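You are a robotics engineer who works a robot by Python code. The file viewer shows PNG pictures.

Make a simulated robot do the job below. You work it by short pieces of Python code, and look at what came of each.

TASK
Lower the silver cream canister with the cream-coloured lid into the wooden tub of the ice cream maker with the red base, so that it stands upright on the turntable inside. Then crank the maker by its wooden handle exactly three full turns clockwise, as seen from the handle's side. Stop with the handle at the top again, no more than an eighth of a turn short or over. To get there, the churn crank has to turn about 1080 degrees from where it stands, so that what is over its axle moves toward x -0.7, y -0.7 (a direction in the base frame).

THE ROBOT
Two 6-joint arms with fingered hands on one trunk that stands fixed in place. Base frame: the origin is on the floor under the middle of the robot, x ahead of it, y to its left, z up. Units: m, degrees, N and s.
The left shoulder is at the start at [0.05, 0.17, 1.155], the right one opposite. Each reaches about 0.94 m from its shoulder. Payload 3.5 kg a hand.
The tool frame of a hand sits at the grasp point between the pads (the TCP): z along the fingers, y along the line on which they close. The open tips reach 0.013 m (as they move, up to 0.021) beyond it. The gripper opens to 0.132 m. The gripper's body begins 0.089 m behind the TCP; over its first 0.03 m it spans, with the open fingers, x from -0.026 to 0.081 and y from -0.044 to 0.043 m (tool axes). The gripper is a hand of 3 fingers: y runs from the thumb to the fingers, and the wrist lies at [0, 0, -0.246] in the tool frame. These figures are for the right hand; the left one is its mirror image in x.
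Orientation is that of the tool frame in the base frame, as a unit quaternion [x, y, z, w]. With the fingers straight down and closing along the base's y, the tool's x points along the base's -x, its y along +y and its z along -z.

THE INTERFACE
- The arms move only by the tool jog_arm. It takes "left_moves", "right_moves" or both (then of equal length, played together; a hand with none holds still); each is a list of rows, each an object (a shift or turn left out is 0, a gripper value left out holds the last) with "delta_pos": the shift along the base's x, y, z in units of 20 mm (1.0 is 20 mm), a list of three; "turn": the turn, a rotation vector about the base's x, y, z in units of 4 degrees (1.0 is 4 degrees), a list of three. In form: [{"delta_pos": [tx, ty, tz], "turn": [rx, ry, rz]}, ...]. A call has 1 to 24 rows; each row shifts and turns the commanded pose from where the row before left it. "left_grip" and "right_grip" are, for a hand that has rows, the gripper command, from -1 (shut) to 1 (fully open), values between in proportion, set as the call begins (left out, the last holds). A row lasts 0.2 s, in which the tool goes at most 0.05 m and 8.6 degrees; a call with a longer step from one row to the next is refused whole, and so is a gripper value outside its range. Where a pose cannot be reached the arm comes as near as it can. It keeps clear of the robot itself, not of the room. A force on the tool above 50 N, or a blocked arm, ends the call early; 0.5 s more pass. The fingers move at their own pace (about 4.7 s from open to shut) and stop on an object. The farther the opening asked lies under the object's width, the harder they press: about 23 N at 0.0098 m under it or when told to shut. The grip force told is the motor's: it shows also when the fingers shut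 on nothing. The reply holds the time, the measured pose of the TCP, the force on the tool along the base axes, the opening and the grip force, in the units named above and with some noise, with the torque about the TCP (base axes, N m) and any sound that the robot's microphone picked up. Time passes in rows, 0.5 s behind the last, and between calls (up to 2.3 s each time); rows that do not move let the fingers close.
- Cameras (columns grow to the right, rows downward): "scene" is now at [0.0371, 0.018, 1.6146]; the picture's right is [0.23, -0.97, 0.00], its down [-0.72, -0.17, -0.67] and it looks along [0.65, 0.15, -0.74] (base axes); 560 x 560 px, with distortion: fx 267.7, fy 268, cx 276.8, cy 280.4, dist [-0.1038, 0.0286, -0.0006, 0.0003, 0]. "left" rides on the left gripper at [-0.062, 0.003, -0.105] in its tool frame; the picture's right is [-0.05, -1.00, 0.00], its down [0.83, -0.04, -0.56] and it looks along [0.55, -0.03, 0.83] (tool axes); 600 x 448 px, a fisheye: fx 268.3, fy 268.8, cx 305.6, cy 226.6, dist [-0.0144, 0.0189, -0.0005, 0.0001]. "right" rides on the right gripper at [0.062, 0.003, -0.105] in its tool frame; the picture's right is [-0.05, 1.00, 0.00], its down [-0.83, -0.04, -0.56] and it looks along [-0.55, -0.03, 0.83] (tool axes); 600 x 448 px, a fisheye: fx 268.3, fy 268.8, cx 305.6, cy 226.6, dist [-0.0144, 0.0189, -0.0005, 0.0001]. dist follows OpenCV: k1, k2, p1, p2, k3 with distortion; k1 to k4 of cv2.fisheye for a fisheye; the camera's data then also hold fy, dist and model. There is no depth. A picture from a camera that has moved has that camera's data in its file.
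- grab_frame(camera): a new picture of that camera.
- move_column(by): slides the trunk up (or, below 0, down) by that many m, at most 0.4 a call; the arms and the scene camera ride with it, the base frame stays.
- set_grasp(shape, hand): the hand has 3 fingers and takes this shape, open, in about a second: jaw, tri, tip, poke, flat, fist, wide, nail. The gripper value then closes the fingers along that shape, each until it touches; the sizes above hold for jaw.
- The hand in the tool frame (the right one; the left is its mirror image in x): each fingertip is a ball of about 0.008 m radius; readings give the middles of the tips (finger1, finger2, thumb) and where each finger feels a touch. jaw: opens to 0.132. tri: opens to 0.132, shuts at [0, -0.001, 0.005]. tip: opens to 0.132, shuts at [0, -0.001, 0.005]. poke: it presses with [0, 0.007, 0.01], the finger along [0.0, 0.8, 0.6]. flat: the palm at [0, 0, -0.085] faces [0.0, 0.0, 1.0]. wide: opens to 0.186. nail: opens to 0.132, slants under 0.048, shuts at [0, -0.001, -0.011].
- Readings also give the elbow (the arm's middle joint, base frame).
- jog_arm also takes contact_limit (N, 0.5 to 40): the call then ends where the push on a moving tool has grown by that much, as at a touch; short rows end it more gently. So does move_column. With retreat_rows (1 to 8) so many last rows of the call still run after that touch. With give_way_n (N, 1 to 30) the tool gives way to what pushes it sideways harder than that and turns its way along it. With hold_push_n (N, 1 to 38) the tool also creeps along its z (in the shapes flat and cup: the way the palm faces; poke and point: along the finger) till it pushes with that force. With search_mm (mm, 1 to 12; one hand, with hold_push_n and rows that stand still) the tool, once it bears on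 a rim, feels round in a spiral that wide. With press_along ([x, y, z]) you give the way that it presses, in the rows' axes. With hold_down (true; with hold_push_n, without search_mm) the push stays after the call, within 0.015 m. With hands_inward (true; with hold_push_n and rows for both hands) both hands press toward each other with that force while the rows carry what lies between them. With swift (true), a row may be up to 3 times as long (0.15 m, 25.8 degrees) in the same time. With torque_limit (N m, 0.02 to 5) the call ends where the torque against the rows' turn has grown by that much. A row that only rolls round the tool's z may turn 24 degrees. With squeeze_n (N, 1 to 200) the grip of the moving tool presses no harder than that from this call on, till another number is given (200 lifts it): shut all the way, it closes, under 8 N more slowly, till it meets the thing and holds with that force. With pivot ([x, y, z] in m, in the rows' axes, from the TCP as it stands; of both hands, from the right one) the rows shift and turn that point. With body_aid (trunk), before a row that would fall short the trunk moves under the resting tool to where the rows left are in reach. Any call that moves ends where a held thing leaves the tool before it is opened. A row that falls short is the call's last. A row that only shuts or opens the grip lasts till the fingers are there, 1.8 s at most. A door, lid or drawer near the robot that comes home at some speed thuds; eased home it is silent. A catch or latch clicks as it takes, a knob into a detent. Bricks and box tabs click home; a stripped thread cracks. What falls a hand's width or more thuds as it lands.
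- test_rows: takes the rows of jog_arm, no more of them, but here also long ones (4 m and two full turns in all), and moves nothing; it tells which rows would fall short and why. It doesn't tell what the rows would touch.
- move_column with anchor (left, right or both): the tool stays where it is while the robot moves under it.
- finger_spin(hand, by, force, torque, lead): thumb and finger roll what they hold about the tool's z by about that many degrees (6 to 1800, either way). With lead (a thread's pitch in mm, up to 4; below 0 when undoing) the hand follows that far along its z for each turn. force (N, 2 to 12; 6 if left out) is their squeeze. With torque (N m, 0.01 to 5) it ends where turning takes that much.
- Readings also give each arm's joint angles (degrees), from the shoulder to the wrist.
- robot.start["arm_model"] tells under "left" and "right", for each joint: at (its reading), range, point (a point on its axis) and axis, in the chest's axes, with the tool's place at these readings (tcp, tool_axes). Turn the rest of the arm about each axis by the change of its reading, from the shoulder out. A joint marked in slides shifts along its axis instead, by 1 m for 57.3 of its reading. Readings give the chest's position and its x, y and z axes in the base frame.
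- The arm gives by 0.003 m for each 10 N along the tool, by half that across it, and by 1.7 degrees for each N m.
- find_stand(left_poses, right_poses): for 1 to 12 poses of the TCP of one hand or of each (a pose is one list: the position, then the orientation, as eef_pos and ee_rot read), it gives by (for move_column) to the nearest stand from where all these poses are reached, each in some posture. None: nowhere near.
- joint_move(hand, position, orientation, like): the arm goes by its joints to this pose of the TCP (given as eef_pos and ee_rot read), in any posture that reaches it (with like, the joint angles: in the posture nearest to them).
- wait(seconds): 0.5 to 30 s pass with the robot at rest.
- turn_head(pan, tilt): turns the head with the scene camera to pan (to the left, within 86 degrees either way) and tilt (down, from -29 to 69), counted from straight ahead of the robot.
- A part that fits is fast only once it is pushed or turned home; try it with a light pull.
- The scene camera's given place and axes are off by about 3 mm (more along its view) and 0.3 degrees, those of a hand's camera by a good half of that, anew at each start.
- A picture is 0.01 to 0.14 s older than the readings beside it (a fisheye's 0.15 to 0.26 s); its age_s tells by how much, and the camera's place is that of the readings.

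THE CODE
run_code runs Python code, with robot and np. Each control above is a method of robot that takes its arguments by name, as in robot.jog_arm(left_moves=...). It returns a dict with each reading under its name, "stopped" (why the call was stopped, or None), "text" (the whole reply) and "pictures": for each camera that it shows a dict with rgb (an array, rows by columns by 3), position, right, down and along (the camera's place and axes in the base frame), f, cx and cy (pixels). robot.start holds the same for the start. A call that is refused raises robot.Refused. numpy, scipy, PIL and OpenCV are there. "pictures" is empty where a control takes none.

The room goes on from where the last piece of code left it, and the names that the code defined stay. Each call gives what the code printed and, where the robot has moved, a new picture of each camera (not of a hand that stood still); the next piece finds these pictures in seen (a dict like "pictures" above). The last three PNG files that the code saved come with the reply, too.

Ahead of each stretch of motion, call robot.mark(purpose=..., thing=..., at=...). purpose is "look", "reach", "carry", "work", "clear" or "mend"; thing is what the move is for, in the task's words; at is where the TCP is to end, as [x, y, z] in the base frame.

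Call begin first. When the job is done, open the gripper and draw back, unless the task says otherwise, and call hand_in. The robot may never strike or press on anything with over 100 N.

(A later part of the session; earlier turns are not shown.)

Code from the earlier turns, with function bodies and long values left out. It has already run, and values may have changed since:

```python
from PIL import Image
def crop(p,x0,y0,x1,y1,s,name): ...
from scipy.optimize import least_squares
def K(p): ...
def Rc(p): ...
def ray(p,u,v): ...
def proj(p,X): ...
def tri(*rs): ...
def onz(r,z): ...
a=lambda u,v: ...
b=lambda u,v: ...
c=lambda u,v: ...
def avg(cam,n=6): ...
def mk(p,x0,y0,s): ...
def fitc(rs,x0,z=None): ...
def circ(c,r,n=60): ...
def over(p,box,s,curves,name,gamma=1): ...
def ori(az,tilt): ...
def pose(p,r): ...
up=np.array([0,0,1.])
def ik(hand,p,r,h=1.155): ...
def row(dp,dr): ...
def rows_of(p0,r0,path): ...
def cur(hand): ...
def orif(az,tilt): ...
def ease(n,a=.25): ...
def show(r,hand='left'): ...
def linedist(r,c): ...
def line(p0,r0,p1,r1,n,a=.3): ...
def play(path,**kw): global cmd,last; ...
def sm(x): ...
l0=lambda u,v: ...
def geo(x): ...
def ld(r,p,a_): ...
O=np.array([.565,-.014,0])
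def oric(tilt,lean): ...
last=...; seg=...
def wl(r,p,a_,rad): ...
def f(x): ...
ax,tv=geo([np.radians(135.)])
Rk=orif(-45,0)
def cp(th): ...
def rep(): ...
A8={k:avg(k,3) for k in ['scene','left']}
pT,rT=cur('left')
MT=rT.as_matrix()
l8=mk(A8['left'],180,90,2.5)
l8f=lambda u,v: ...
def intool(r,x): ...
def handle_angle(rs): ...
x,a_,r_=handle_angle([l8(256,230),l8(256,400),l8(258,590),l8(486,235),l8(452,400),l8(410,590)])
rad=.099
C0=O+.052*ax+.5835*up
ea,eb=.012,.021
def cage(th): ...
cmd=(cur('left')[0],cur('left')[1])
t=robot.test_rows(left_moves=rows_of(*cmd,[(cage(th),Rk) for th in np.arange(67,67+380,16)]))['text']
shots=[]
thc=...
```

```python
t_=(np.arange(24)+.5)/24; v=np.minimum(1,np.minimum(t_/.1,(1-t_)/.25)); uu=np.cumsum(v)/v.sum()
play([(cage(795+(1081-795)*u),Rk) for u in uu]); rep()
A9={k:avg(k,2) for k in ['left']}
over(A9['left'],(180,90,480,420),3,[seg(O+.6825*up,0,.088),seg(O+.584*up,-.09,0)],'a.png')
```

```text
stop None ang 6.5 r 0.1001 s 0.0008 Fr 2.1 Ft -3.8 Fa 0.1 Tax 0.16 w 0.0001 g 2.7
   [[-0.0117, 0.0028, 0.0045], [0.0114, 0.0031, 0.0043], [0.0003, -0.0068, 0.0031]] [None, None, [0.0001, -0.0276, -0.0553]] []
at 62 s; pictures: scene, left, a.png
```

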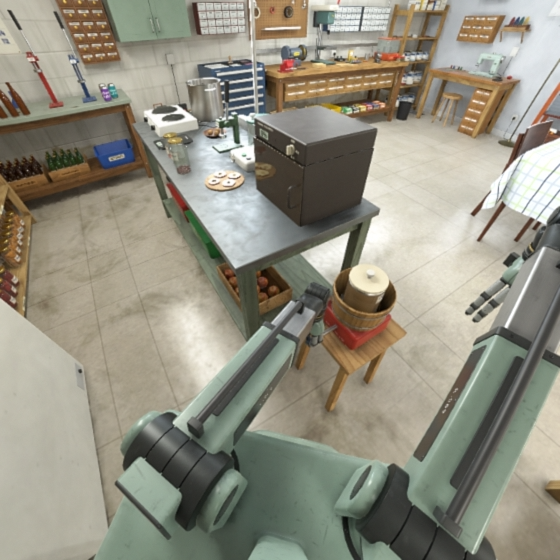

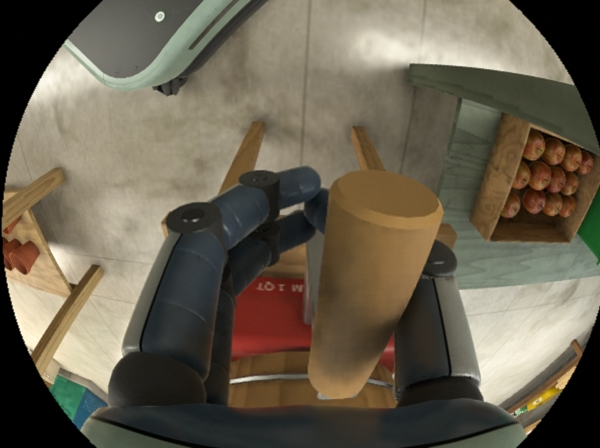

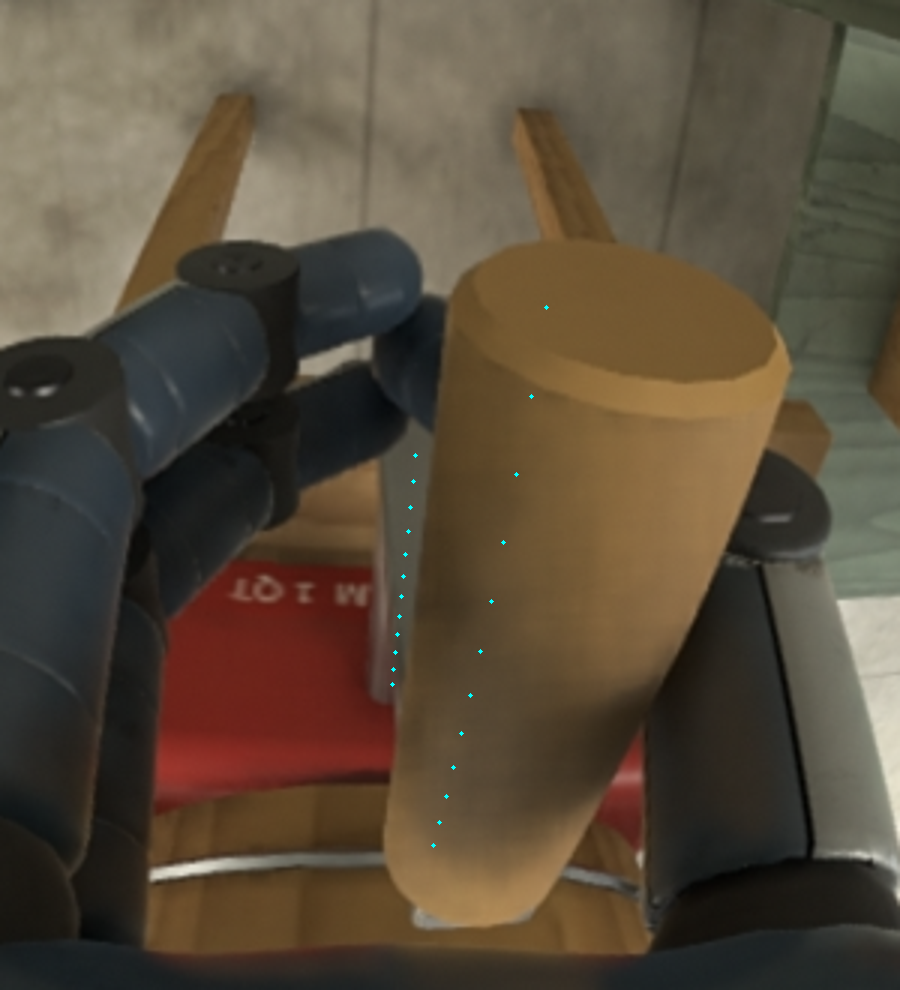

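```python
pa=cmd[0]-.016*tv; pb=pa+.18*up+.025*ax
path=line(*cmd,pa,Rk,10)+line(pa,Rk,pb,Rk,12,.4)
t=robot.test_rows(left_moves=rows_of(*cmd,path))['text']; print(t)
if t.startswith('every'):
    robot.mark(purpose='clear',thing='wooden handle of the churn crank',at=[float(x) for x in pb])
    play(path,left_grip=1); show(last)
    B={k:avg(k,2) for k in ['scene','left','right']}
    over(B['left'],(180,60,440,360),3.3,[seg(O+.6825*up,0,.088),seg(O+.584*up,-.09,0)],'a.png')
    cs=[circ([.702,-.149,.806],.067),circ([.701,-.148,.738],.112)]
    over(B['scene'],(290,250,420,380),7,cs,'b.png'); over(B['right'],(300,180,450,350),6,cs,'c.png')
```

```text
every row is in reach
left fingertips at the last pose, as now bent (base frame): [[0.5, 0.048, 0.806], [0.517, 0.031, 0.806], [0.516, 0.047, 0.807]]
stopped None t 68.8 
  eef_pos: [0.5118, 0.0416, 0.8113] 
  ee_rot: [0.924, -0.383, -0.001, 0.001] 
  contact_force: [0.1, 0.5, 0.5] 
  wrist_torque: [0.0, 0.01, 0.03] 
  gripper_width: 0.1315 
  grip_force: 0.1 
  joint angles: [-15.5, 97.3, 0.0, 3.6, 0.1, -97.3, -119.5]
at 69 s; pictures: scene, left, a.png, b.png, c.png
```

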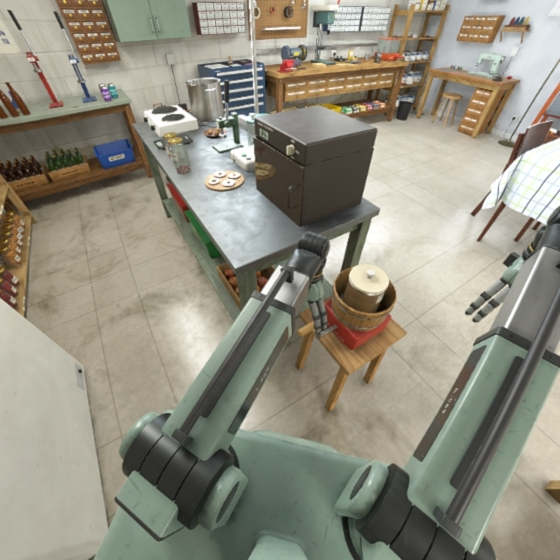

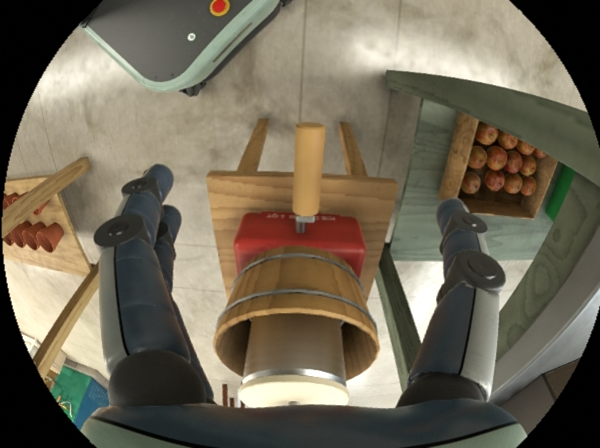

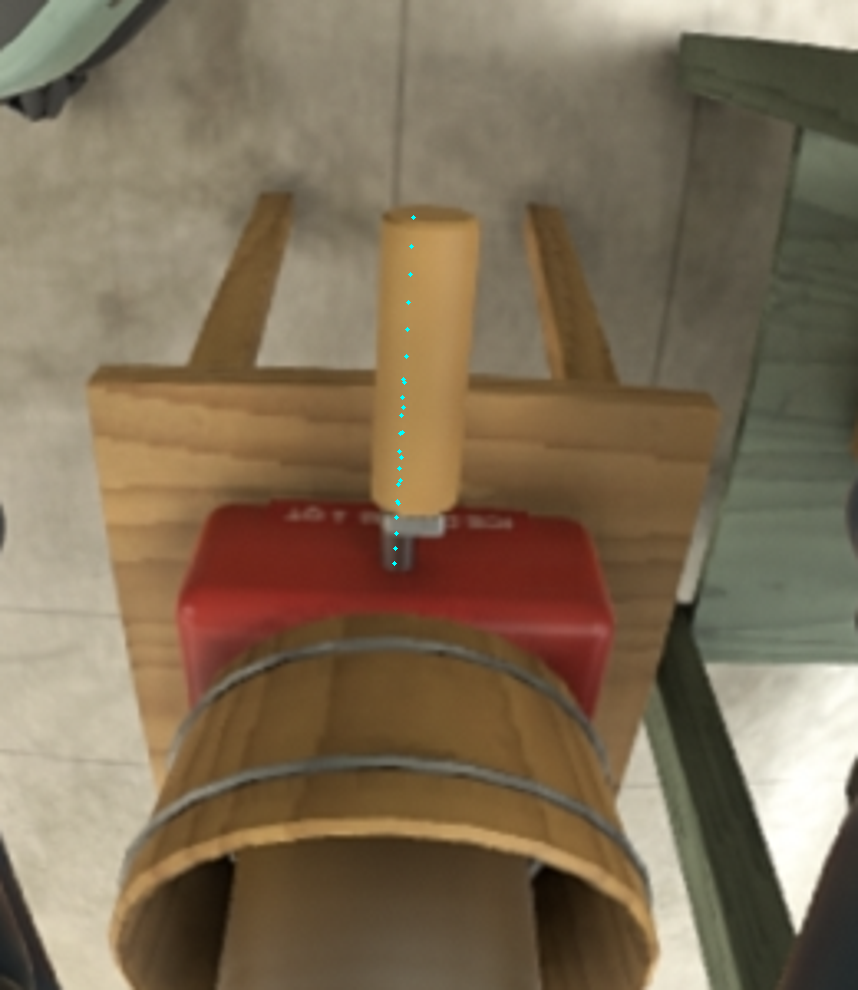

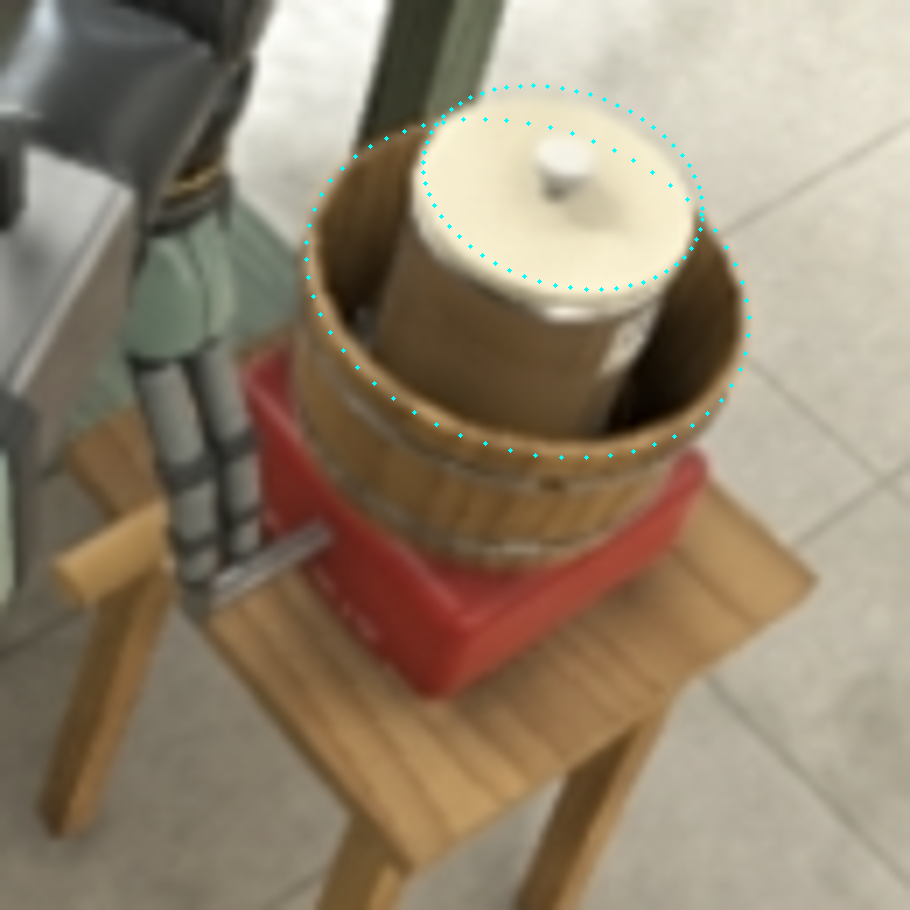

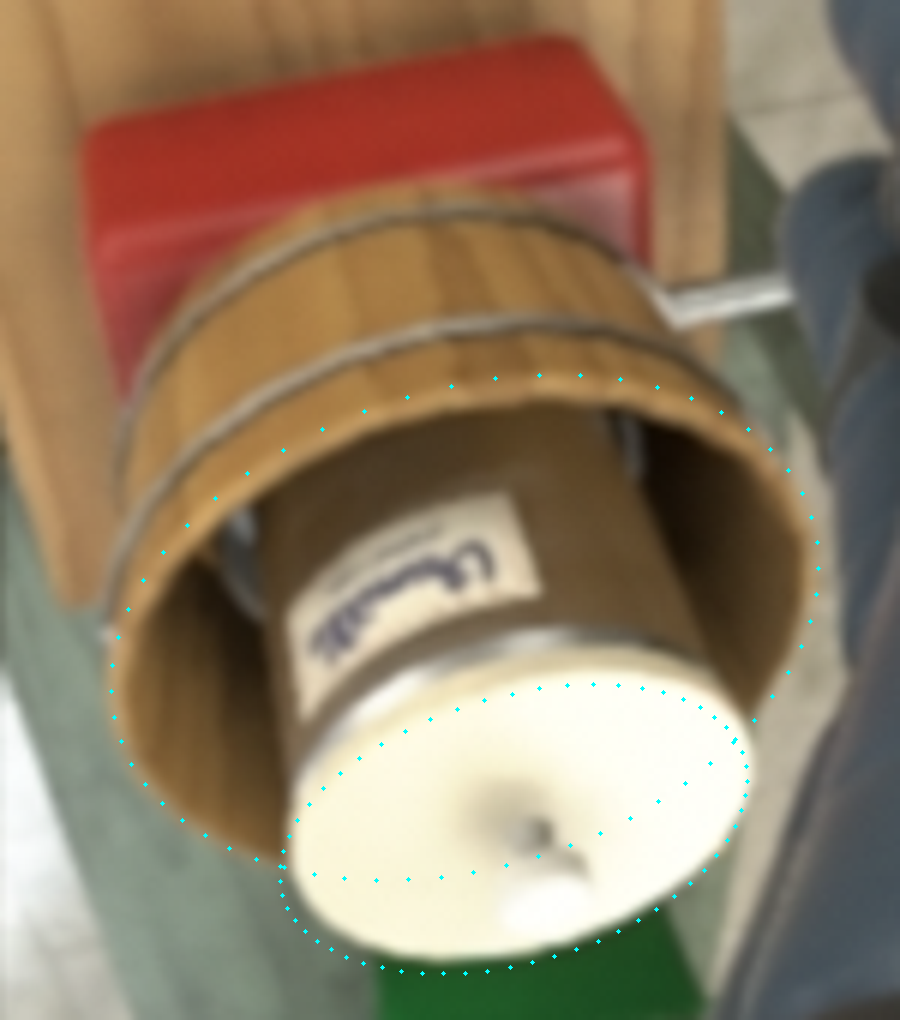

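Request:
hand_in()

```text
Handed in.
```

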